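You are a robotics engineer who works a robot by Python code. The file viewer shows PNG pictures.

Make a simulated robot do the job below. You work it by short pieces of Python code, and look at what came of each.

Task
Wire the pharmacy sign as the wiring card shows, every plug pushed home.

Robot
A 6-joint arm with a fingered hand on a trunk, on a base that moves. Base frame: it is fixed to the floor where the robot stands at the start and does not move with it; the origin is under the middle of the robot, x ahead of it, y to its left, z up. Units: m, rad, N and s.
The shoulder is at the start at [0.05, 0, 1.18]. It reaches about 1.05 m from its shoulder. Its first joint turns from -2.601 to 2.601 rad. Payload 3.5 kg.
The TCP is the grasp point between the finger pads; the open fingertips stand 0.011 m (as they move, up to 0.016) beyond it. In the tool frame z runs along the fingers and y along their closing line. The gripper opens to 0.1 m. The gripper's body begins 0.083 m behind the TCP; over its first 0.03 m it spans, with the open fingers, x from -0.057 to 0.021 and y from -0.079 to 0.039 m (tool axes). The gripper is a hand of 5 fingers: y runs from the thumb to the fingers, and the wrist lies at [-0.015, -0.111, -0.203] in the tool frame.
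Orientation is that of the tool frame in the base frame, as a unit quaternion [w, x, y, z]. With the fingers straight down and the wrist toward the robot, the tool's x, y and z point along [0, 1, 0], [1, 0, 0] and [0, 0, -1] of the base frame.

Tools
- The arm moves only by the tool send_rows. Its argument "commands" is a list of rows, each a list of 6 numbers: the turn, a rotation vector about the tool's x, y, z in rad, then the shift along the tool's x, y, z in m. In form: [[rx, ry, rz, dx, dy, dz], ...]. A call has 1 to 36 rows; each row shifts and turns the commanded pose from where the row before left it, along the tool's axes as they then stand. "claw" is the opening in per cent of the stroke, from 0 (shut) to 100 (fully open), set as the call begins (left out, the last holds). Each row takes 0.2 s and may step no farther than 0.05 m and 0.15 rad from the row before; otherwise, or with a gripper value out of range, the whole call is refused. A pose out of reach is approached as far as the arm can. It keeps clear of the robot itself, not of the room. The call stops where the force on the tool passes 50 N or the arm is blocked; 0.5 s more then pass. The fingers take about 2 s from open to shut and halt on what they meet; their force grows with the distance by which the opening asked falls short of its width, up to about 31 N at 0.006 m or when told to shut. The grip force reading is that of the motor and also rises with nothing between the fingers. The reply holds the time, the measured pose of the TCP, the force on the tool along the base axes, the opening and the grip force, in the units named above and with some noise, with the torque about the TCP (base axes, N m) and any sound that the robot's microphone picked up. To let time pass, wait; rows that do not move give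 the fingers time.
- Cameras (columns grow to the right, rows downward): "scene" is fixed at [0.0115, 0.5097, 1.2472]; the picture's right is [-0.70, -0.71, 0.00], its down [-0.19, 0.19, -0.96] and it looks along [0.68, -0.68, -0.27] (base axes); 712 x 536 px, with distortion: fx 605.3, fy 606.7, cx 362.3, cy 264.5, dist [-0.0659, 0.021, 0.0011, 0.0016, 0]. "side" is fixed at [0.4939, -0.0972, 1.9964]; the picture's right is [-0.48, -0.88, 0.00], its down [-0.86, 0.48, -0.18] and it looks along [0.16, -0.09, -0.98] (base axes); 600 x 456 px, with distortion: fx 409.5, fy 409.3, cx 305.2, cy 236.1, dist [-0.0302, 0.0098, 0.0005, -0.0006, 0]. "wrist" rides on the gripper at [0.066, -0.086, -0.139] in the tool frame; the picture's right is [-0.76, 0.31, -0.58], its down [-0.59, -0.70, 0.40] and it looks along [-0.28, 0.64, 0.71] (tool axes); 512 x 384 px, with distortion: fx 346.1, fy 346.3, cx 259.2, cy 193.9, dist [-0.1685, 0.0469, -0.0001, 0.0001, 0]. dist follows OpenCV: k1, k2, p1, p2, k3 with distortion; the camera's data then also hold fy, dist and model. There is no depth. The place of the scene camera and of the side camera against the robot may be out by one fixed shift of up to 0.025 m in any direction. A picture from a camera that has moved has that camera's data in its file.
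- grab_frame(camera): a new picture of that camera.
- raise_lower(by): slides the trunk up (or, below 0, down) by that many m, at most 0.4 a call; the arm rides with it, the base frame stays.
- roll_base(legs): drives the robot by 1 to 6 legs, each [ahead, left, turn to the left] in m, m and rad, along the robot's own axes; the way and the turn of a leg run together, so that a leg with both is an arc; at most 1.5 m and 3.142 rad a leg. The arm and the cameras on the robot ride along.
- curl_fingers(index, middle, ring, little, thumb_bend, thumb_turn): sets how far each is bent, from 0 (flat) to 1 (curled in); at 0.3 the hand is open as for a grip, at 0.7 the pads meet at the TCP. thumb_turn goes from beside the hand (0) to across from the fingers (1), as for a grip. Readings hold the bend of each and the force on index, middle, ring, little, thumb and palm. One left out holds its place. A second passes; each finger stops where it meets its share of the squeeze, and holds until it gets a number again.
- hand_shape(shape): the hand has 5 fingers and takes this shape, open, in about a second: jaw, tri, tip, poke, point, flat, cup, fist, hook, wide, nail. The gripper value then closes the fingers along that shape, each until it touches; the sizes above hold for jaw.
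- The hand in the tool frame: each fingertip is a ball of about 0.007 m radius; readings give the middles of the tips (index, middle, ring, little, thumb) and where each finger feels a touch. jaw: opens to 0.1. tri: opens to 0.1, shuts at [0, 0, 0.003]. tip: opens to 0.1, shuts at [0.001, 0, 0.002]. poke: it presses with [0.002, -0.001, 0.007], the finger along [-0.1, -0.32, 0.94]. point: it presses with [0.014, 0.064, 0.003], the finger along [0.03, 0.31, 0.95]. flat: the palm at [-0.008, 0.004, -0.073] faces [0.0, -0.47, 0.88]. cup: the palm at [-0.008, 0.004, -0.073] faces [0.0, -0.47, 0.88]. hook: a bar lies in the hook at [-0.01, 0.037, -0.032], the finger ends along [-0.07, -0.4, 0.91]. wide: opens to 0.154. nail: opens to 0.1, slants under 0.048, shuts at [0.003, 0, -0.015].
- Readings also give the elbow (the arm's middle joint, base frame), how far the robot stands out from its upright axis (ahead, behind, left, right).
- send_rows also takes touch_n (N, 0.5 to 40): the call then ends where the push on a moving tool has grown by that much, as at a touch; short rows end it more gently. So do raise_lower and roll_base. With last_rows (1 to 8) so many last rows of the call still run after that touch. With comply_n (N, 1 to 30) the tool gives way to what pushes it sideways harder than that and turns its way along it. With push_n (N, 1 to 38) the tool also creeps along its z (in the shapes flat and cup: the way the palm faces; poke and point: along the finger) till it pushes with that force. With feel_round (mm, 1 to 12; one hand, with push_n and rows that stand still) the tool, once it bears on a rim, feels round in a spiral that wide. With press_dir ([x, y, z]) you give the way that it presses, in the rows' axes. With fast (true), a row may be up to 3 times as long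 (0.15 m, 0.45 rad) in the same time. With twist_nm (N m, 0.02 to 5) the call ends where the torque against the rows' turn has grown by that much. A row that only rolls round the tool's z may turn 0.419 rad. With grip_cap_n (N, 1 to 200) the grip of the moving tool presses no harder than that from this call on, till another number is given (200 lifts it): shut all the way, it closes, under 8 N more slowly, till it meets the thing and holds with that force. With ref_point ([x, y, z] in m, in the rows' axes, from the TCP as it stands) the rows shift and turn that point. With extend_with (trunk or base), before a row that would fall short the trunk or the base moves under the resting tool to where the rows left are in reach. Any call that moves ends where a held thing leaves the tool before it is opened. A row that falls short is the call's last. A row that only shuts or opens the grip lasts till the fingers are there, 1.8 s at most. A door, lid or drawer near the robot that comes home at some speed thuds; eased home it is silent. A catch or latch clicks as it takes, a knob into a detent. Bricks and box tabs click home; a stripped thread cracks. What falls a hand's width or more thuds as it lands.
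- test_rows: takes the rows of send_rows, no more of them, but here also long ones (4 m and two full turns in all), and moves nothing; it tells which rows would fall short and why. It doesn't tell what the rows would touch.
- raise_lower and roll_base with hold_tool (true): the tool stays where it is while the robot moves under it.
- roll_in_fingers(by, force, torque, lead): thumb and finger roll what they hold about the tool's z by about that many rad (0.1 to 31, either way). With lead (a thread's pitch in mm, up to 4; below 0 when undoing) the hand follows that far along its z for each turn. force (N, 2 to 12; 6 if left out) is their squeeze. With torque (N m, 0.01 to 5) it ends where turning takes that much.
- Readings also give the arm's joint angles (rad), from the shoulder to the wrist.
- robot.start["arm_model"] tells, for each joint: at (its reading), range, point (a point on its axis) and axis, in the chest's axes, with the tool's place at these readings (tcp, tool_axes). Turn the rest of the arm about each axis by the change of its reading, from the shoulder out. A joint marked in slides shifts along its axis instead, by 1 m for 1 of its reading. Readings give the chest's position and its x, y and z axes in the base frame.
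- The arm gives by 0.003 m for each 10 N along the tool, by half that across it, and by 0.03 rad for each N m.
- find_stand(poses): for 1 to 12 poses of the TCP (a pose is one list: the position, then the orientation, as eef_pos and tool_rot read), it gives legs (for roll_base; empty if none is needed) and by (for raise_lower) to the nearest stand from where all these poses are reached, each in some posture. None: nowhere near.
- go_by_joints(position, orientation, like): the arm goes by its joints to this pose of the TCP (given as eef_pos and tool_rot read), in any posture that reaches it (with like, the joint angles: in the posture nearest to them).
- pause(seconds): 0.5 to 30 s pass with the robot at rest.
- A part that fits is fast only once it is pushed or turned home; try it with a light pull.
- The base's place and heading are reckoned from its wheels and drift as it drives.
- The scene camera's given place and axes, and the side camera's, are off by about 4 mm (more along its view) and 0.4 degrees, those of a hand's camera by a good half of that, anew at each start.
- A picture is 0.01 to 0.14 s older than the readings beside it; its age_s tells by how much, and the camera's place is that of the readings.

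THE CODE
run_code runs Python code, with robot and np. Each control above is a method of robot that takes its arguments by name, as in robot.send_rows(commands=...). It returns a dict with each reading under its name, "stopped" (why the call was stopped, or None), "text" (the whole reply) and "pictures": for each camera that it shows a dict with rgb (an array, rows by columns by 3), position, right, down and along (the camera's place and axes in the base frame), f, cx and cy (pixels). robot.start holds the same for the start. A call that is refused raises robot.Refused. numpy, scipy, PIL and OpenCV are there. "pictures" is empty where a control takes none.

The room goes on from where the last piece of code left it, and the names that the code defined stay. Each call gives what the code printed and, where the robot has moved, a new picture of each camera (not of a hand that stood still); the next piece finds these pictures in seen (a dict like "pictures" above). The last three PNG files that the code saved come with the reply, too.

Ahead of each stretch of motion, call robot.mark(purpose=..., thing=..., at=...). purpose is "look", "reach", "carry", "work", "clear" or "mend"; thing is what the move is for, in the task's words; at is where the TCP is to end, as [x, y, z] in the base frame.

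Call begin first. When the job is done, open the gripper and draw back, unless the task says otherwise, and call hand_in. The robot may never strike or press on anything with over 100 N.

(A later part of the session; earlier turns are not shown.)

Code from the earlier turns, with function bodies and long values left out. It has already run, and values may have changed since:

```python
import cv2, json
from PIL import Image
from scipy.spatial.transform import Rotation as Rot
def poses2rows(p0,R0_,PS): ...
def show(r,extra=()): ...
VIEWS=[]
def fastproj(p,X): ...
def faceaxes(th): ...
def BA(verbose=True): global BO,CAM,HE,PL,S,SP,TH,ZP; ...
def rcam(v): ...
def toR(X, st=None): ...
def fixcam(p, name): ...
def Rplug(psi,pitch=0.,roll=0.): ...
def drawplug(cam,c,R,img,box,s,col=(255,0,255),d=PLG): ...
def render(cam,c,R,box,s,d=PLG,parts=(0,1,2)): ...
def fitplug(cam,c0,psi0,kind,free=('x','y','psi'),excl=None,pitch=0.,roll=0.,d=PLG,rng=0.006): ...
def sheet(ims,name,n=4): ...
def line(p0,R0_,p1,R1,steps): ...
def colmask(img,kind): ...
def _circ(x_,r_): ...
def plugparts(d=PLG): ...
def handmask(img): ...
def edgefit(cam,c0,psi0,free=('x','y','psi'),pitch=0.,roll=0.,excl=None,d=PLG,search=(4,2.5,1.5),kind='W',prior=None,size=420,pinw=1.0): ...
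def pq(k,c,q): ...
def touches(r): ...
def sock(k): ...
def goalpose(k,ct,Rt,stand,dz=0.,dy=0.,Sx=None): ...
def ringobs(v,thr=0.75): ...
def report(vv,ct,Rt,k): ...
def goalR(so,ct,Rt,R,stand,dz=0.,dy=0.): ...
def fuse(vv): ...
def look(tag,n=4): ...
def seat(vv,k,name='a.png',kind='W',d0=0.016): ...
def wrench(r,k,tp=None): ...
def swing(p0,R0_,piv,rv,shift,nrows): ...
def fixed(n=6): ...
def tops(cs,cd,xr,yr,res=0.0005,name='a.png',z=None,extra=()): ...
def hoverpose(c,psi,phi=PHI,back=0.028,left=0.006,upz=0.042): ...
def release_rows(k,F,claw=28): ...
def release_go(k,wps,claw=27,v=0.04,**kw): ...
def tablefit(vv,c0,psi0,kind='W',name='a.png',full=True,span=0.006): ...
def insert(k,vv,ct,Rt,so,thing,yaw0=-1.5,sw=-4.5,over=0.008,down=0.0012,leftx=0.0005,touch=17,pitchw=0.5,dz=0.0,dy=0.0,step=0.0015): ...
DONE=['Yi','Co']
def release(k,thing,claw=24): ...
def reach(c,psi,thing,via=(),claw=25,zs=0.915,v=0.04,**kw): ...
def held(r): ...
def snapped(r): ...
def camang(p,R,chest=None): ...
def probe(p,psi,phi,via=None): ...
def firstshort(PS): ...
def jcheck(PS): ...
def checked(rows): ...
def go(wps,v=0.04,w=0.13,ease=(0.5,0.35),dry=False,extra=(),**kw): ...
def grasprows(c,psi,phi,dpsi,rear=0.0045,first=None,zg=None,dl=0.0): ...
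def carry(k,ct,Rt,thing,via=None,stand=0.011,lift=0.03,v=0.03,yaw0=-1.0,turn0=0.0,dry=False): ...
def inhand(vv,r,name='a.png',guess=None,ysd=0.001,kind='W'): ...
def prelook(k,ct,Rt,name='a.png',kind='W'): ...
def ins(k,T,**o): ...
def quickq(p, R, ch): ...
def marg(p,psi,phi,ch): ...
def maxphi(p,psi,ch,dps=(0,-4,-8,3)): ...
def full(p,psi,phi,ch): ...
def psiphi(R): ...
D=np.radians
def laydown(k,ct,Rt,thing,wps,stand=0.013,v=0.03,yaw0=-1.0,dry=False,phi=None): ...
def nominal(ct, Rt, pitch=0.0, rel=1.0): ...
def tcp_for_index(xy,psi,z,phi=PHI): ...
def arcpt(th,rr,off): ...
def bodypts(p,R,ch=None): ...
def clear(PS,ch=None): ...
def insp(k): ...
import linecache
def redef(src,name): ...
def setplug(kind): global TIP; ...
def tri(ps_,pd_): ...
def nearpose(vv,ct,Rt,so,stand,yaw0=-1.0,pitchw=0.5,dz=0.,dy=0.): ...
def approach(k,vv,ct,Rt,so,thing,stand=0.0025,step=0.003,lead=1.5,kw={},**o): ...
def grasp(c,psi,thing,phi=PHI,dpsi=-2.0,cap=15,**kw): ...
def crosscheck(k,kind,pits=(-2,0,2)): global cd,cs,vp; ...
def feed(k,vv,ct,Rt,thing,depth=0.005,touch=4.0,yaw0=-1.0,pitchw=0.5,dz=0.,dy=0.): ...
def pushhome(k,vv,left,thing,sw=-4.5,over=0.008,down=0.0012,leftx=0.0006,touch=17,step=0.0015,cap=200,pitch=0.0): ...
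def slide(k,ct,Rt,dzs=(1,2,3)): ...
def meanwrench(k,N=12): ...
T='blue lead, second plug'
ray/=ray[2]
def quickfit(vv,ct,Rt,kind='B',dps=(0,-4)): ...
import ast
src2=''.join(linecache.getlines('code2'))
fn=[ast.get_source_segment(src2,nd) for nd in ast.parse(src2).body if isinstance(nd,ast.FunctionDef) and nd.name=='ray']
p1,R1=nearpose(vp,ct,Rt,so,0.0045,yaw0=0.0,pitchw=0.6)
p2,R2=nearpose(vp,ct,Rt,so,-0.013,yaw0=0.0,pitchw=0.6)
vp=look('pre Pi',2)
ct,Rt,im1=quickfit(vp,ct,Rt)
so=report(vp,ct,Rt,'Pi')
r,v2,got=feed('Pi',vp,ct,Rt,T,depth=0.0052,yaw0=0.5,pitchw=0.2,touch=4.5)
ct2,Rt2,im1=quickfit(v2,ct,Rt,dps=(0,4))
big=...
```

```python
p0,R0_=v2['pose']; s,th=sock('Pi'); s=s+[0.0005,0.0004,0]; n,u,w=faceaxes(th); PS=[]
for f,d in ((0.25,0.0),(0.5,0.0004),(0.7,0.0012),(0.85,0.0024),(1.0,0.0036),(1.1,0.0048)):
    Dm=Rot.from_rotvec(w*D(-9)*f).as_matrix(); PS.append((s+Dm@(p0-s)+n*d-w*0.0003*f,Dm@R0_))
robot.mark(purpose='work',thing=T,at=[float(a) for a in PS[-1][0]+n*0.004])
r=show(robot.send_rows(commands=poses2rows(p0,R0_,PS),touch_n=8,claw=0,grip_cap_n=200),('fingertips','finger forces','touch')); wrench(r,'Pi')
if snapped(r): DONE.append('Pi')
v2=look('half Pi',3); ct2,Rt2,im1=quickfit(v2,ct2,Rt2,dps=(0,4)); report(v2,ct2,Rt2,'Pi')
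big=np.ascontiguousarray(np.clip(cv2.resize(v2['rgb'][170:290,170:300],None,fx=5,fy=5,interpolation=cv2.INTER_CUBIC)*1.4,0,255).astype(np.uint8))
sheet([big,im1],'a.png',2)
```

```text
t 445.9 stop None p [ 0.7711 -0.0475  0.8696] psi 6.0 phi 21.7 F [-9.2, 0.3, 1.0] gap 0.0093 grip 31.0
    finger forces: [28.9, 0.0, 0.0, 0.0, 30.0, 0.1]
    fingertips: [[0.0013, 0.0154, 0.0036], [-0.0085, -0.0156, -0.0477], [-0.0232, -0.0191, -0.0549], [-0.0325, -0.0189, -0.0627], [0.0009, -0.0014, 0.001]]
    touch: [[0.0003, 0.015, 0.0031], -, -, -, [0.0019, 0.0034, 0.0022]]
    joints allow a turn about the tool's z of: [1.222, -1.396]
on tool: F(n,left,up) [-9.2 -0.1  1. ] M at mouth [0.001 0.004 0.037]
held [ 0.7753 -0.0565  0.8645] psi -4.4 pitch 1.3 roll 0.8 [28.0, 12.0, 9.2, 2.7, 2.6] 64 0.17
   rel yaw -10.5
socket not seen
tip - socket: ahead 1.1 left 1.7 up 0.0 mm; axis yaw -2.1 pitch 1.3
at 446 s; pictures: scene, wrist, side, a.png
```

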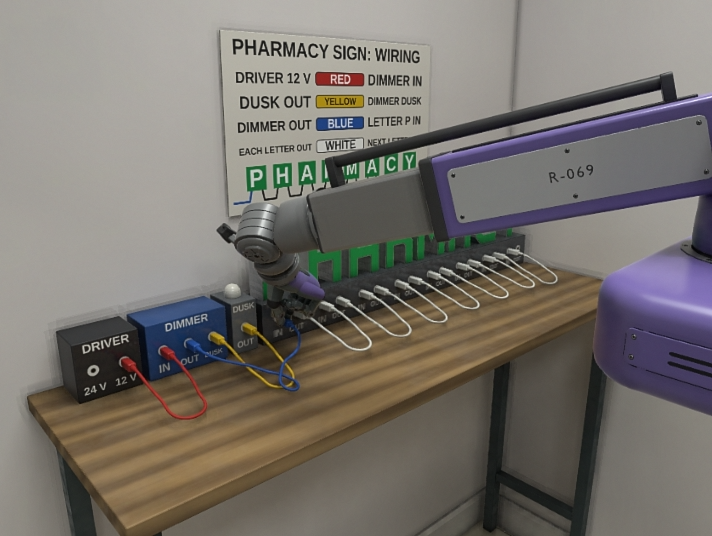

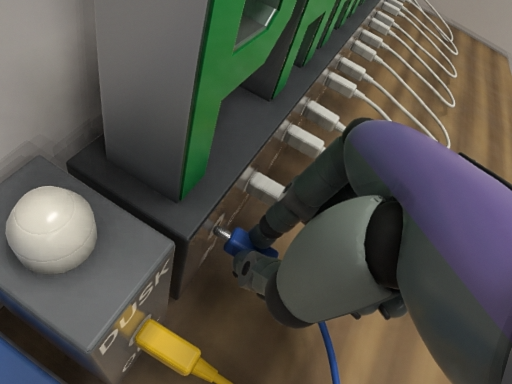

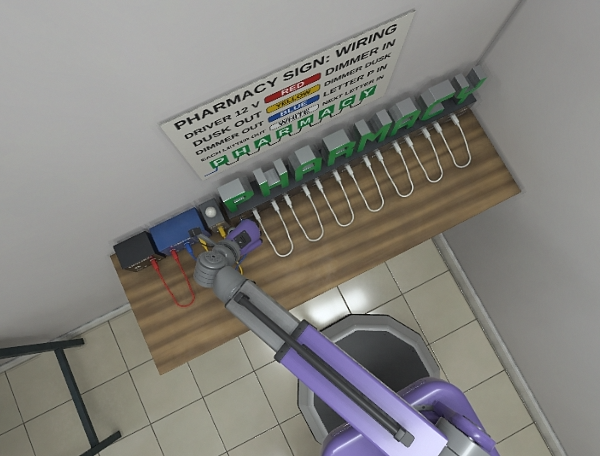

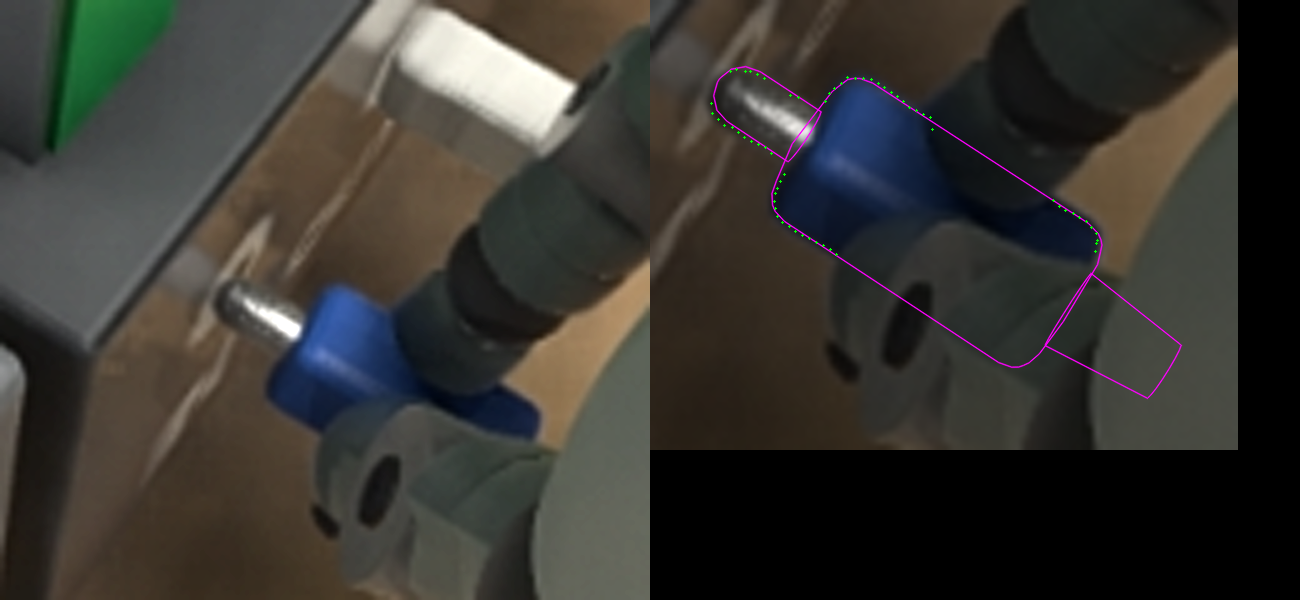

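```python
p0,R0_=v2['pose']
PS=[(p0-n*0.003,R0_),(p0-n*0.0048+u*0.001,R0_),(p0-n*0.0052+u*0.002-w*0.0004,R0_)]
robot.mark(purpose='mend',thing=T,at=[float(a) for a in PS[-1][0]])
r=show(robot.send_rows(commands=poses2rows(p0,R0_,PS),claw=0,grip_cap_n=24),('fingertips','finger forces','touch'))
vp=look('pre Pi',3); ct,Rt,im1=quickfit(vp,ct2,Rt2,dps=(0,-4)); so=report(vp,ct,Rt,'Pi'); cs,cd=fixed(6)
big=np.ascontiguousarray(np.clip(cv2.resize(vp['rgb'][170:290,170:300],None,fx=5,fy=5,interpolation=cv2.INTER_CUBIC)*1.4,0,255).astype(np.uint8))
sheet([big,im1],'a.png',2); sl=slide('Pi',ct,Rt,dzs=(-1,0.5,2))
```

```text
t 447.3 stop None p [ 0.77   -0.0484  0.8676] psi 6.2 phi 21.8 F [0.5, -0.2, -0.3] gap 0.0053 grip 12.5
    finger forces: [23.6, 0.0, 0.0, 0.1, 23.5, 0.0]
    fingertips: [[0.0013, 0.0124, 0.0035], [-0.0078, -0.0145, -0.0492], [-0.0232, -0.0191, -0.0549], [-0.0325, -0.0189, -0.0627], [0.0132, 0.0008, -0.0002]]
    touch: [[0.0023, 0.0136, 0.0007], -, -, -, [0.0096, 0.0038, 0.0017]]
    joints allow a turn about the tool's z of: [1.222, -1.396]
held [ 0.7703 -0.0631  0.8633] psi 0.8 pitch 1.4 roll -0.0 [28.0, 12.0, 9.2, 2.7, 2.6] 17 0.05
   rel yaw -5.4
socket seen - model [0.5 0.1 0. ]
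tip - socket: ahead -4.1 left -3.1 up -1.2 mm; axis yaw 3.1 pitch 1.4
[0.0015 0.6309 1.    ]
at 448 s; pictures: scene, wrist, side, a.png, c.png
```

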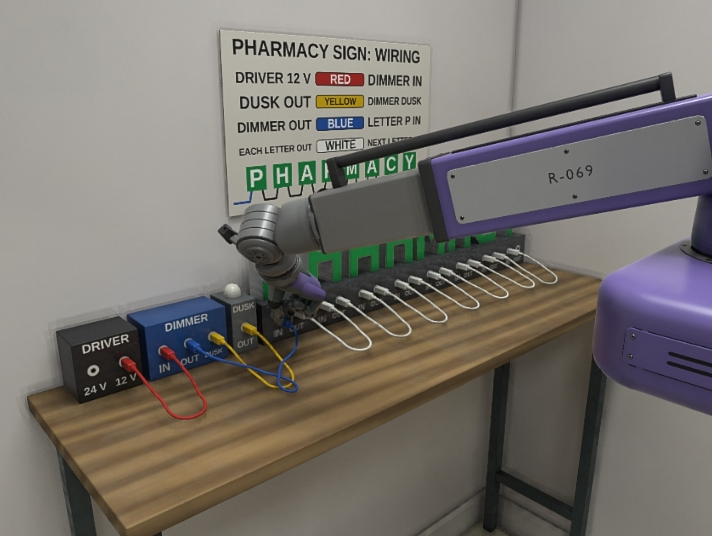

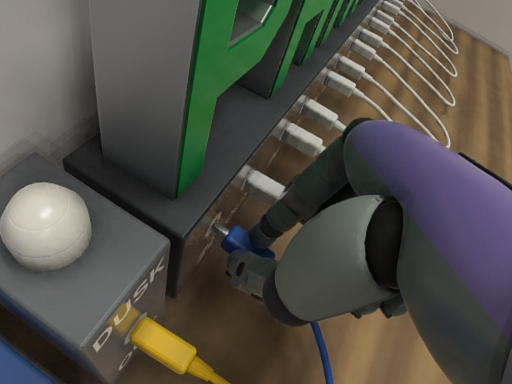

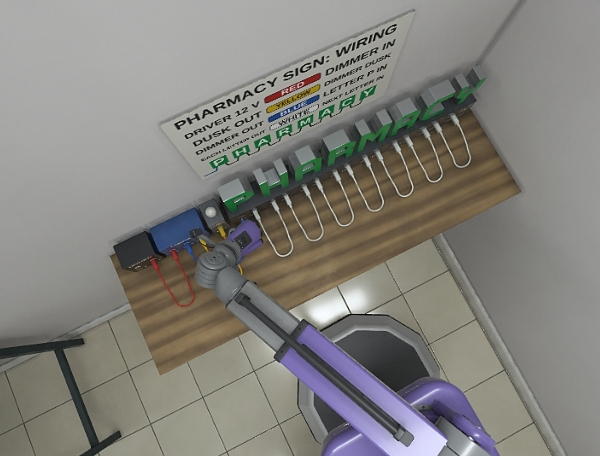

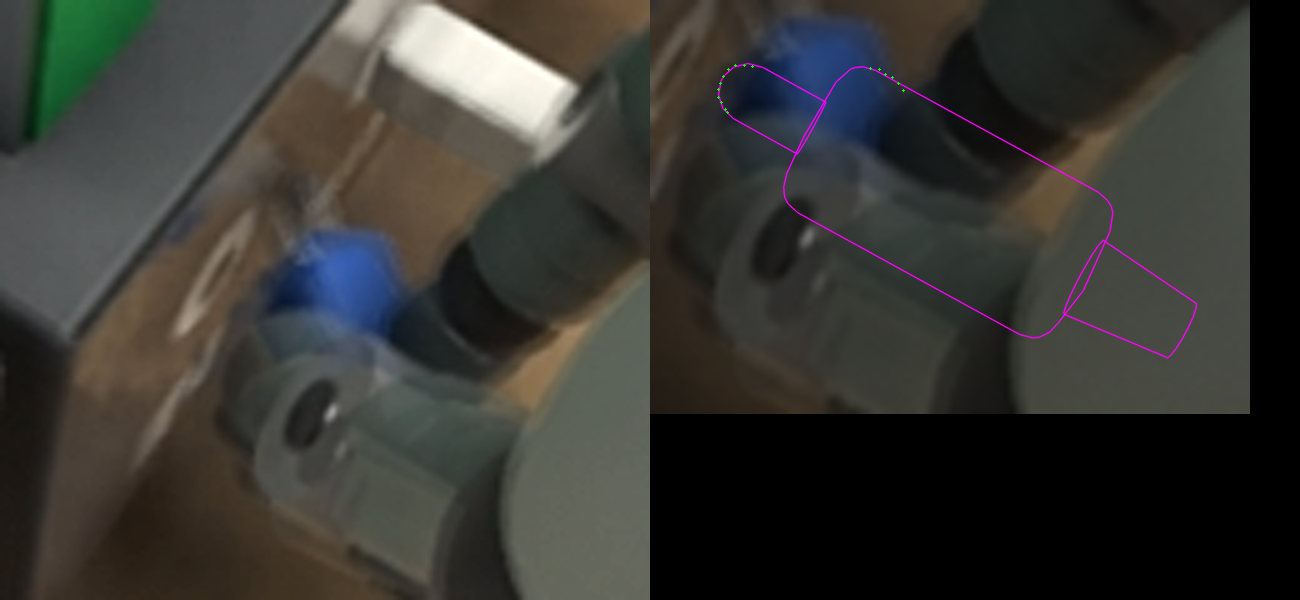

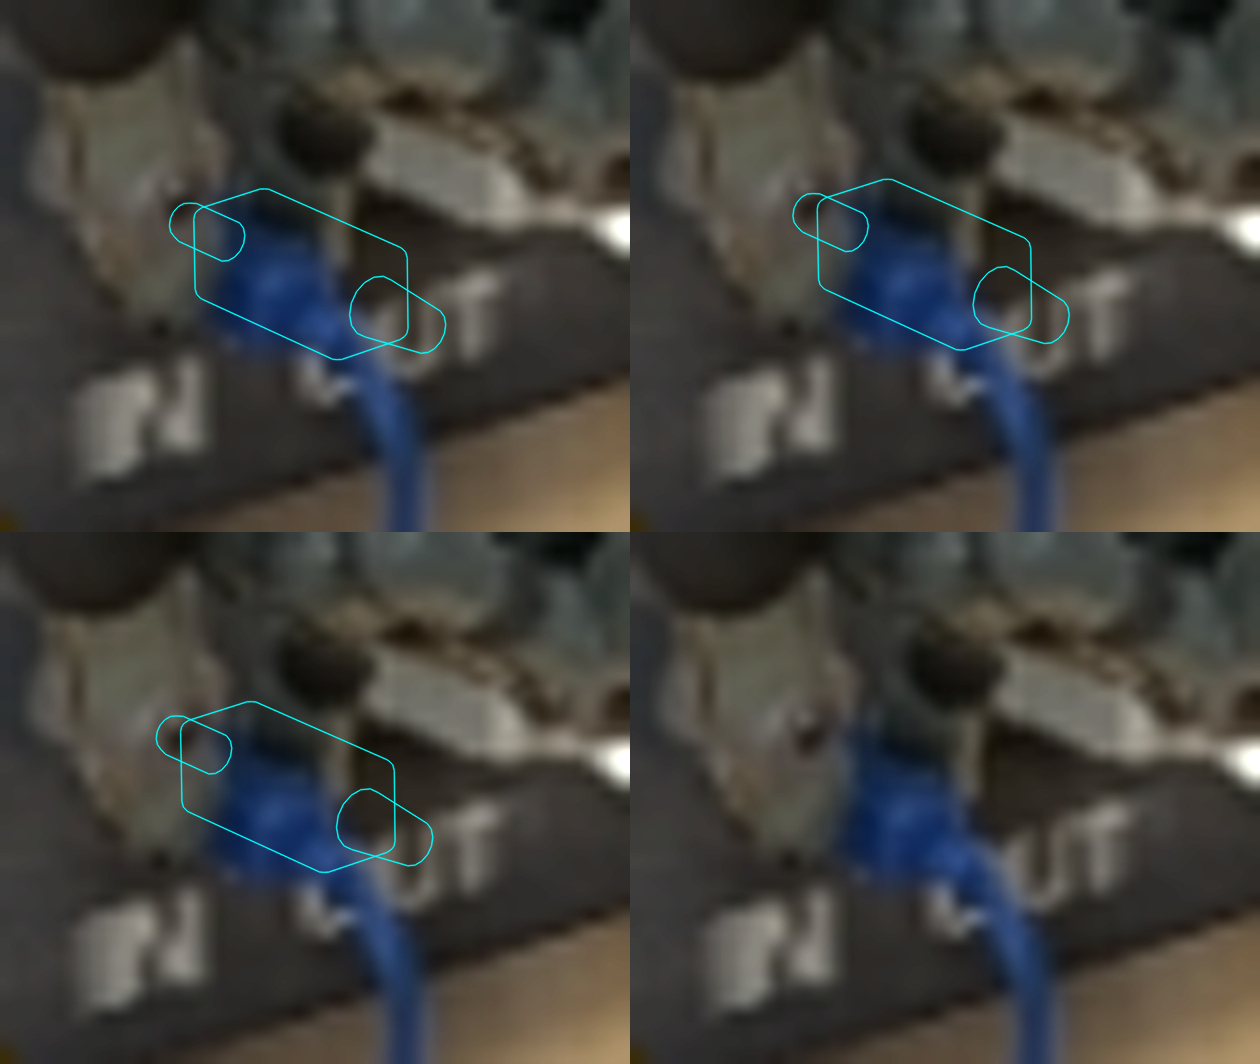

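```python
vp=look('now',1); cs,cd=fixed(1)
big=np.ascontiguousarray(np.clip(cv2.resize(vp['rgb'][150:320,150:330],None,fx=4,fy=4,interpolation=cv2.INTER_CUBIC)*1.4,0,255).astype(np.uint8))
b2=np.clip(cv2.resize(cs['rgb'][280:400,230:340],None,fx=6,fy=6,interpolation=cv2.INTER_CUBIC)*1.4,0,255).astype(np.uint8)
sheet([big,b2],'a.png',2); Image.fromarray(vp['rgb'].astype(np.uint8)).save('b.png')
```

```text
at 448 s; pictures: a.png, b.png
```

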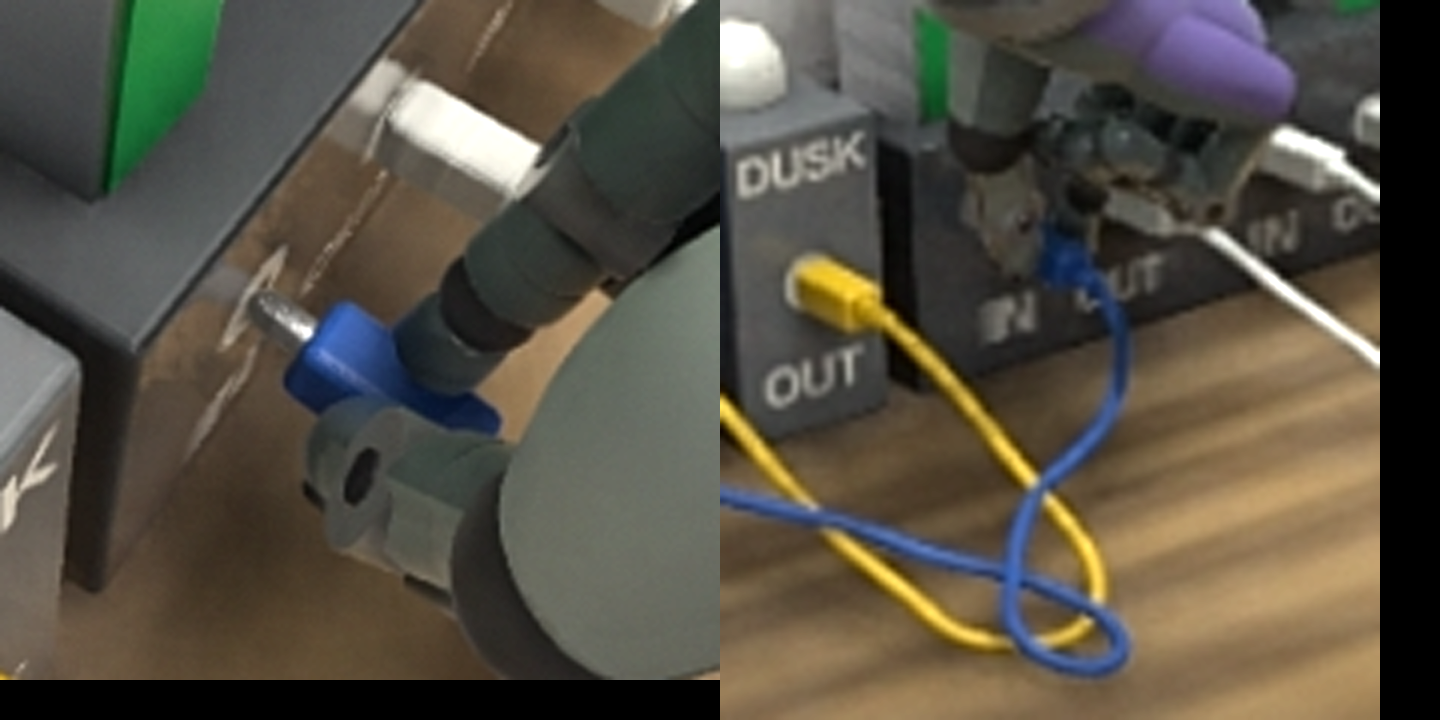

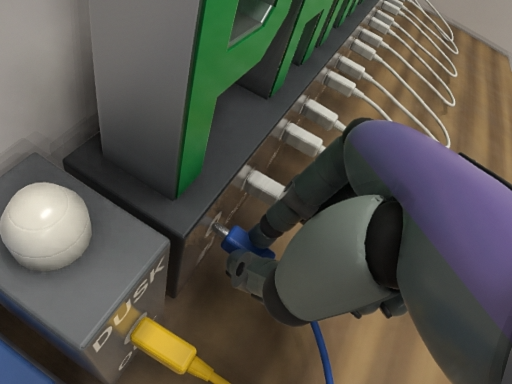

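```python
vp=look('pre Pi',10); cs,cd=fixed(16); cam=rcam(vp); ex=handmask(vp['rgb']); p,R=vp['pose']; print(p,list(vp['rings']))
c0=p+R@ct2+np.array([0.002,0,0]); best=None
for dp in (-16,-10,-4):
    c,q,im=edgefit(cam,c0,D(dp),pitch=D(1),free=('x','y','psi'),excl=ex,search=(6,3.5,2.5),kind='B')
    c,q,im=edgefit(cam,c,q['psi'],pitch=D(1),free=('x','y','z','psi','pitch','roll'),excl=ex,search=(2.5,1.5),kind='B',size=600,prior=lambda c,Rp,q:np.array([(c[2]-c0[2])/0.002,q['pitch']/0.15,q['roll']/0.2])); pq('fit',c,q)
    if best is None or q['n']/(q['err']+.15)>best[0]: best=(q['n']/(q['err']+.15),c,q,im)
_,c,q,im=best; ct,Rt=R.T@(c-p),R.T@q['R']; so=report(vp,ct,Rt,'Pi'); Image.fromarray(im).save('a.png')
def slide(k,ct,Rt,dzs=(1,2,3)):
    p,R=vp['pose']; cam=rcam(vp); c0=p+R@ct; rv=np.array(cam['position'])-c0; rv/=rv[2]; uv=fastproj(cs,c0[None])[0].astype(int); box=np.array([uv[0]-20,uv[1]-18,uv[0]+25,uv[1]+20]); ims=[]; out={}
    for dz in tuple(dzs)+(None,):
        im=np.clip(cv2.resize(cs['rgb'][box[1]:box[3],box[0]:box[2]],None,fx=14,fy=14,interpolation=cv2.INTER_CUBIC)*1.9,0,255).astype(np.uint8)
        if dz is not None: c1=c0+rv*dz*0.001; drawplug(cs,c1,R@Rt,im,box,14,col=(0,255,255)); out[dz]=(R.T@(c1-p),Rt)
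        ims.append(im)
    sheet(ims,'c.png',2); return out
sl=slide('Pi',ct,Rt,dzs=(-2,0,2)); print(callable(ray))
```

```text
[ 0.7702 -0.0489  0.8684] ['Pi']
fit [ 0.7753 -0.0574  0.8634] psi -10.9 pitch -0.8 roll 2.8 [28.0, 12.0, 9.2, 2.7, 2.6] 66 0.16
fit [ 0.7753 -0.0573  0.8634] psi -10.6 pitch -0.2 roll 2.2 [28.0, 12.0, 9.2, 2.7, 2.6] 65 0.17
fit [ 0.7753 -0.0573  0.8635] psi -11.0 pitch -0.9 roll 2.3 [28.0, 12.0, 9.2, 2.7, 2.6] 65 0.13
socket seen - model [ 0.7 -0.1  0. ]
tip - socket: ahead 0.2 left -1.7 up -1.9 mm; axis yaw -8.7 pitch -0.9
True
at 448 s; pictures: a.png, c.png
```

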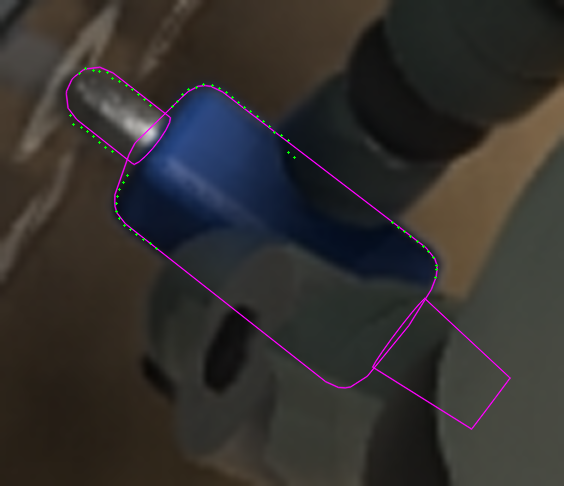

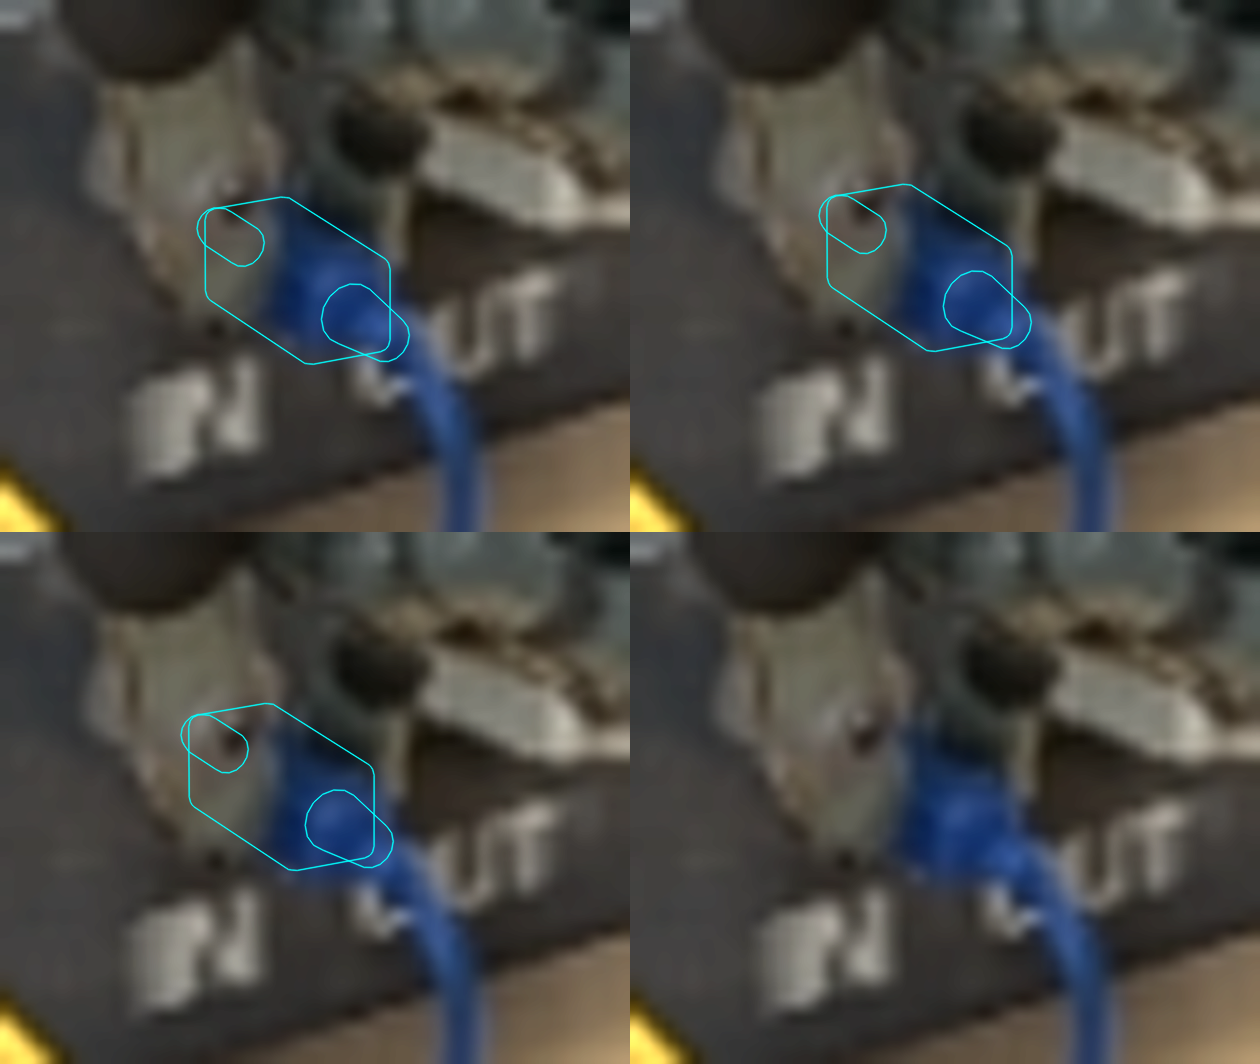

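```python
p0,R0_=vp['pose']; c=p0+R0_@ct+np.array([0,-0.0003,-0.0005]); ct=R0_.T@(c-p0); Rt=R0_.T@Rplug(q['psi']+D(1.2),D(1.2)); so=report(vp,ct,Rt,'Pi')
p1,R1=nearpose(vp,ct,Rt,so,0.0025,yaw0=-3.0,pitchw=0.0); n,u,w=faceaxes(so[1]); al=((p1-p0)@n)*n
rv=Rot.from_matrix(R0_.T@R1).as_rotvec(); PS=[(p0+al*0.8,R0_)]+[(p0+al+(p1-p0-al)*f,R0_@Rot.from_rotvec(rv*f).as_matrix()) for f in (0.5,1.0)]
robot.mark(purpose='mend',thing=T,at=[float(a) for a in p1])
r=show(robot.send_rows(commands=poses2rows(p0,R0_,PS),claw=0,grip_cap_n=19),('fingertips','finger forces','touch'))
vp=look('pre Pi',4); ct,Rt,im1=quickfit(vp,ct,Rt,dps=(0,-4)); so=report(vp,ct,Rt,'Pi'); cs,cd=fixed(8)
big=np.ascontiguousarray(np.clip(cv2.resize(vp['rgb'][170:290,170:300],None,fx=5,fy=5,interpolation=cv2.INTER_CUBIC)*1.4,0,255).astype(np.uint8))
sheet([big,im1],'a.png',2); sl=slide('Pi',ct,Rt,dzs=(-1.5,0,1.5))
```

```text
socket seen - model [ 0.7 -0.1  0. ]
tip - socket: ahead 0.3 left -1.5 up -1.5 mm; axis yaw -7.5 pitch 1.2
t 449.4 stop None p [ 0.7656 -0.0495  0.87  ] psi 10.6 phi 21.6 F [-0.1, 0.8, 0.1] gap 0.0047 grip 8.6
    finger forces: [8.2, 0.0, 0.0, 0.0, 8.3, 0.0]
    fingertips: [[0.0013, 0.0154, 0.0032], [-0.0087, -0.0149, -0.0489], [-0.0231, -0.019, -0.0565], [-0.0316, -0.0164, -0.0627], [0.0038, -0.0035, 0.0031]]
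    touch: [[0.0009, 0.014, 0.0027], -, -, -, [0.0037, 0.0024, 0.0032]]
    joints allow a turn about the tool's z of: [1.222, -1.222]
held [ 0.7722 -0.0573  0.865 ] psi -5.0 pitch 1.2 roll 1.6 [28.0, 12.0, 9.2, 2.7, 2.6] 68 0.18
   rel yaw -15.6
socket seen - model [0.9 0.2 0. ]
tip - socket: ahead -2.8 left 0.3 up 0.5 mm; axis yaw -2.7 pitch 1.2
at 450 s; pictures: scene, wrist, side, a.png, c.png
```

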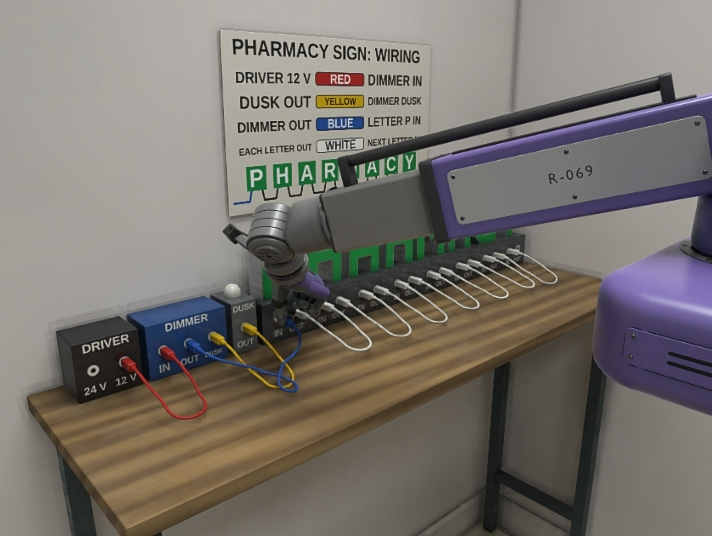

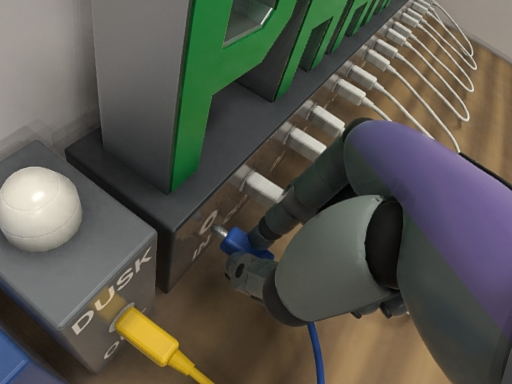

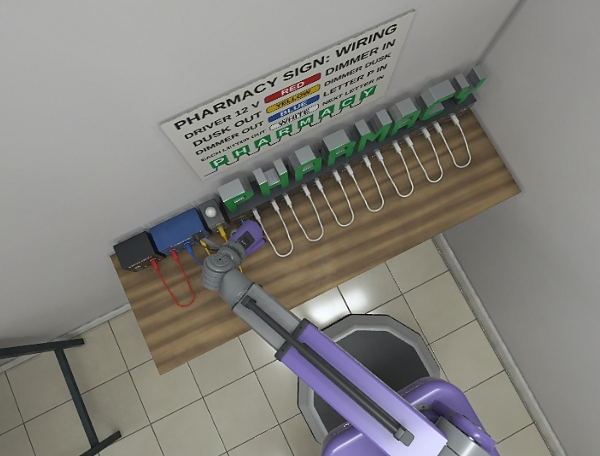

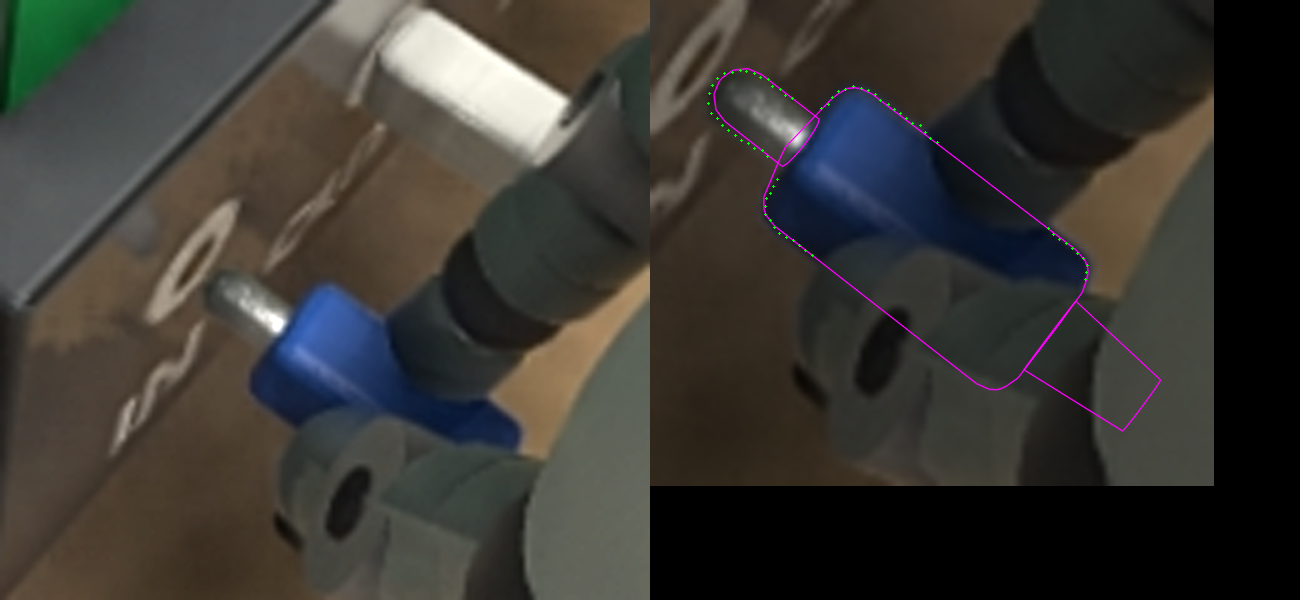

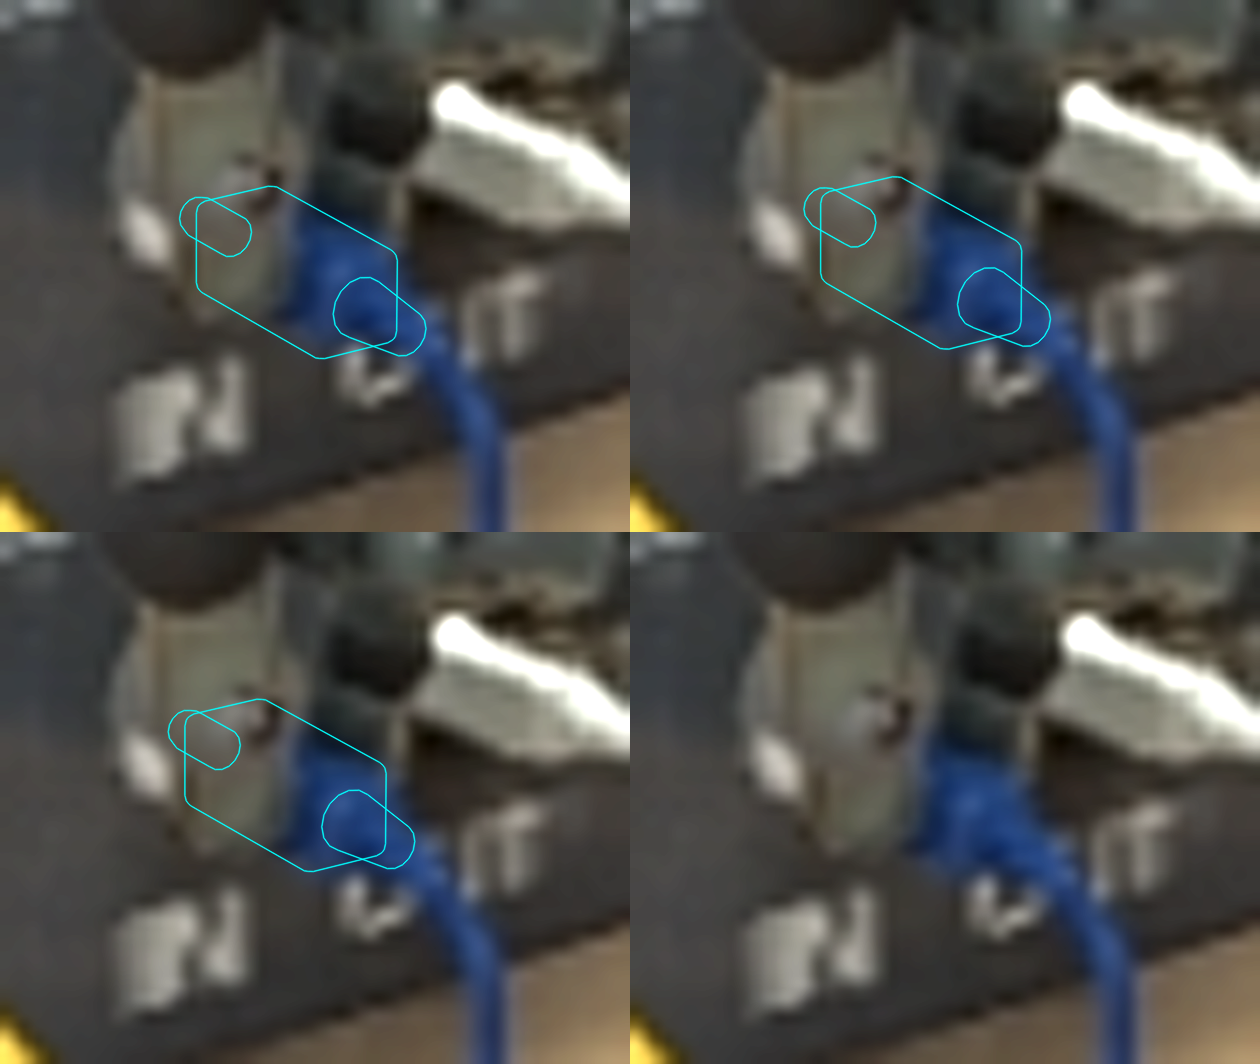

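```python
hv=[v for v in VIEWS if v.get('tag')=='half Pi']; nw=[v for v in VIEWS if v.get('tag')=='pre Pi']
ims=[]; an=np.linspace(0,2*np.pi,60)
for v in hv+nw[-2:]:
    cam=rcam(v); s,th=sock('Pi'); n,u,w=faceaxes(th); s=s+[0.0007,0.0001,0]; uv=fastproj(cam,s[None])[0].astype(int); box=np.array([uv[0]-14,uv[1]-16,uv[0]+22,uv[1]+18])
    im=np.ascontiguousarray(np.clip(cv2.resize(v['rgb'][box[1]:box[3],box[0]:box[2]],None,fx=16,fy=16,interpolation=cv2.INTER_CUBIC)*1.9,0,255).astype(np.uint8))
    for rr in (0.008,0.0033): cv2.polylines(im,[((fastproj(cam,s+rr*(np.outer(np.cos(an),u)+np.outer(np.sin(an),w)))-box[:2]+.5)*16).astype(np.int32)],True,(0,255,0),1)
    for d_,col in ((w*0.0033,(255,0,0)),(-u*0.0033,(0,128,255))): cv2.circle(im,tuple(((fastproj(cam,(s+d_)[None])[0]-box[:2]+.5)*16).astype(int).tolist()),4,col,-1)
    ims.append(im); print(v['pose'][0])
sheet(ims,'a.png',2)
```

```text
[ 0.7673 -0.0525  0.8696]
[ 0.7718 -0.0475  0.8697]
[ 0.7702 -0.0489  0.8684]
[ 0.7665 -0.0501  0.8704]
at 450 s; pictures: a.png
```

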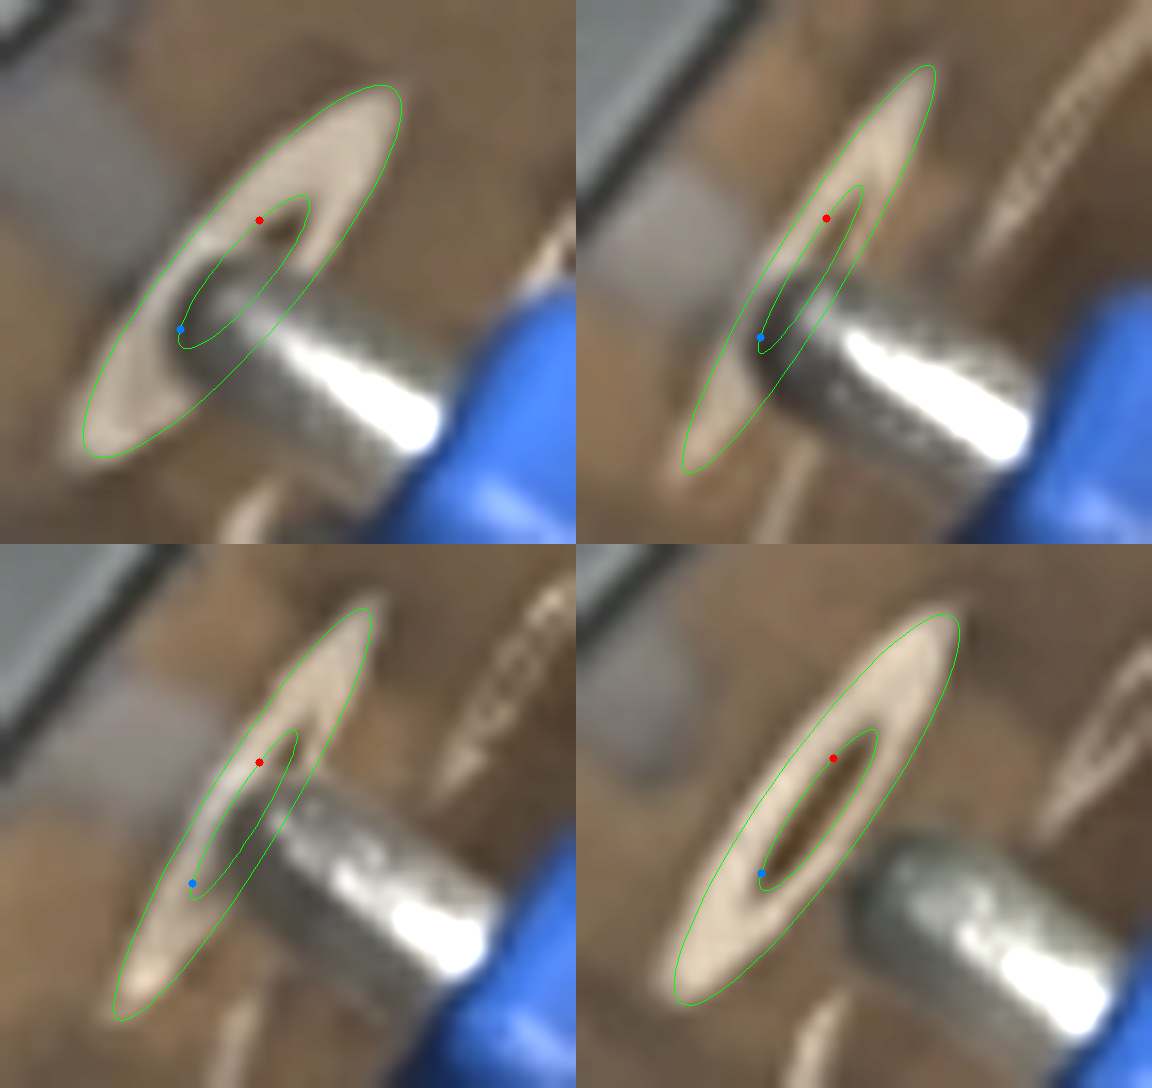

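```python
p0,R0_=vp['pose']; s,th=so; n,u,w=faceaxes(th)
PS=[(p0+u*0.0009+n*0.0006,R0_)]+[(p0+u*0.0009+n*d,R0_) for d in (0.002,0.0033,0.0046,0.0058,0.007)]
robot.mark(purpose='work',thing=T,at=[float(a) for a in p0+n*0.012])
r=show(robot.send_rows(commands=poses2rows(p0,R0_,PS),touch_n=3.5),('fingertips','finger forces','touch')); wrench(r,'Pi')
def ringzoom(v,k,off=np.array([0.0007,0.0001,0])):
    cam=rcam(v); s,th=sock(k); n,u,w=faceaxes(th); s=s+off; uv=fastproj(cam,s[None])[0].astype(int); box=np.array([uv[0]-14,uv[1]-16,uv[0]+22,uv[1]+18]); an=np.linspace(0,2*np.pi,60)
    im=np.ascontiguousarray(np.clip(cv2.resize(v['rgb'][box[1]:box[3],box[0]:box[2]],None,fx=16,fy=16,interpolation=cv2.INTER_CUBIC)*1.9,0,255).astype(np.uint8))
    for rr in (0.008,0.0033): cv2.polylines(im,[((fastproj(cam,s+rr*(np.outer(np.cos(an),u)+np.outer(np.sin(an),w)))-box[:2]+.5)*16).astype(np.int32)],True,(0,255,0),1)
    return im
v2=look('half Pi',3); ct2,Rt2,im1=quickfit(v2,ct,Rt,dps=(0,4)); report(v2,ct2,Rt2,'Pi'); sheet([ringzoom(v2,'Pi'),im1],'a.png',2)
```

```text
t 451.5 stop stopped in row 6: the force on the tool changed by as much as was asked; the commanded pose now lies on the row's line, as far along as the tool got p [ 0.7697 -0.0503  0.8697] psi 10.5 phi 21.7 F [-2.3, 0.0, -0.5] gap 0.0054 grip 16.7
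    finger forces: [14.7, 0.1, 0.1, 0.0, 14.8, 0.0]
    fingertips: [[0.0013, 0.0154, 0.0032], [-0.0087, -0.0149, -0.0489], [-0.0231, -0.019, -0.0565], [-0.0316, -0.0164, -0.0627], [0.0033, -0.0014, 0.0019]]
    touch: [[0.0006, 0.0154, 0.003], -, -, -, [0.0015, 0.0024, 0.0021]]
    joints allow a turn about the tool's z of: [1.222, -1.222]
    stopped in row 6: the force on the tool changed by as much as was asked; the commanded pose now lies on the row's line, as far along as the tool got
on tool: F(n,left,up) [-2.3 -0.1 -0.5] M at mouth [-0.005 -0.005  0.012]
held [ 0.7746 -0.0588  0.8648] psi -2.2 pitch 1.0 roll 1.9 [28.0, 12.0, 9.2, 2.7, 2.6] 58 0.15
   rel yaw -12.7
socket seen - model [0.2 0.5 0. ]
tip - socket: ahead 0.4 left -0.3 up 0.2 mm; axis yaw 0.1 pitch 1.0
at 452 s; pictures: scene, wrist, side, a.png
```

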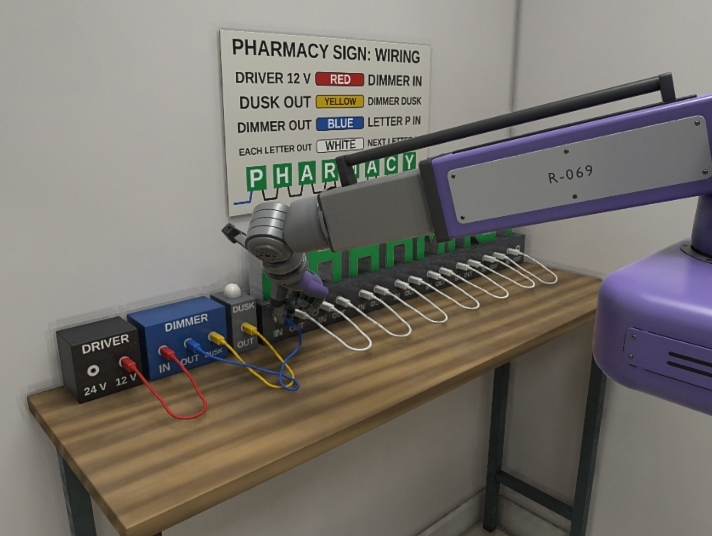

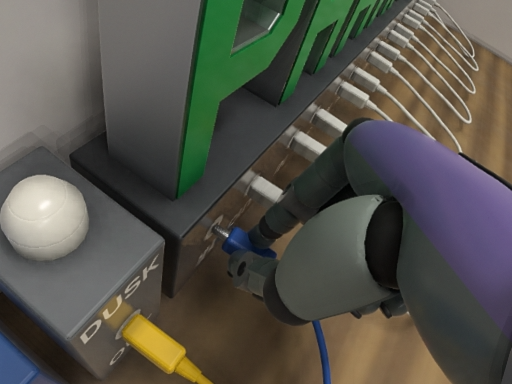

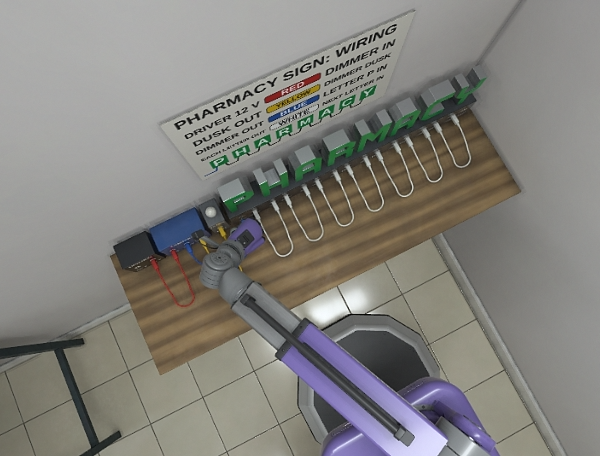

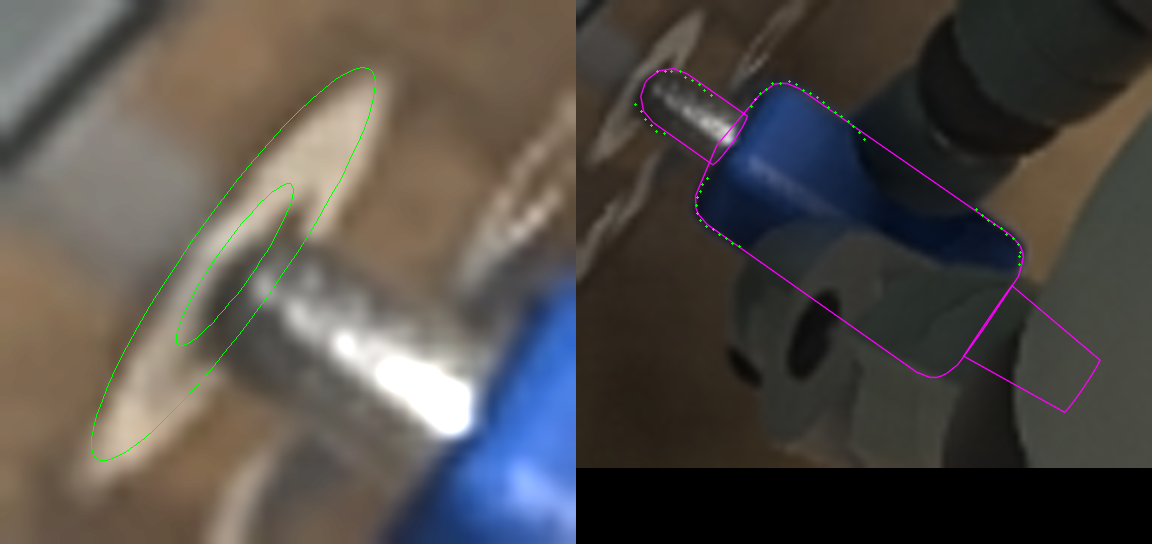

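```python
p0,R0_=v2['pose']; sh=u*0.0010-w*0.0013
PS=[(p0-n*0.0012+sh*0.4,R0_),(p0-n*0.0012+sh,R0_)]+[(p0+sh+n*d,R0_) for d in (0.0,0.0012,0.0024,0.0036,0.0048)]
robot.mark(purpose='mend',thing=T,at=[float(a) for a in p0+sh+n*0.008])
r=show(robot.send_rows(commands=poses2rows(p0,R0_,PS),touch_n=3.5),('fingertips','finger forces','touch')); wrench(r,'Pi')
v2=look('half Pi',3); ct2,Rt2,im1=quickfit(v2,ct2,Rt2,dps=(0,4)); report(v2,ct2,Rt2,'Pi'); sheet([ringzoom(v2,'Pi',np.array([0.0003,0.0003,0])),im1],'a.png',2)
```

```text
t 453.7 stop stopped in row 7: the force on the tool changed by as much as was asked; the commanded pose now lies on the row's line, as far along as the tool got p [ 0.7719 -0.0519  0.8696] psi 10.5 phi 21.6 F [-1.2, -0.2, -1.3] gap 0.0048 grip 19.0
    finger forces: [17.9, 0.0, 0.1, 0.0, 17.3, 0.0]
    fingertips: [[0.0013, 0.0154, 0.0032], [-0.0082, -0.0154, -0.0495], [-0.0231, -0.019, -0.0565], [-0.0316, -0.0164, -0.0627], [0.004, -0.0017, 0.0034]]
    touch: [[0.0008, 0.0145, 0.0032], -, -, -, [0.0024, 0.002, 0.0026]]
    joints allow a turn about the tool's z of: [1.222, -1.222]
    stopped in row 7: the force on the tool changed by as much as was asked; the commanded pose now lies on the row's line, as far along as the tool got
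on tool: F(n,left,up) [-1.2 -0.2 -1.3] M at mouth [ 0.01   0.022 -0.035]
held [ 0.777  -0.0591  0.8644] psi -4.2 pitch 1.0 roll 1.9 [28.0, 12.0, 9.2, 2.7, 2.6] 55 0.15
   rel yaw -14.7
socket seen - model [0.3 0.2 0. ]
tip - socket: ahead 2.8 left -1.0 up -0.2 mm; axis yaw -1.9 pitch 1.0
at 454 s; pictures: scene, wrist, side, a.png
```

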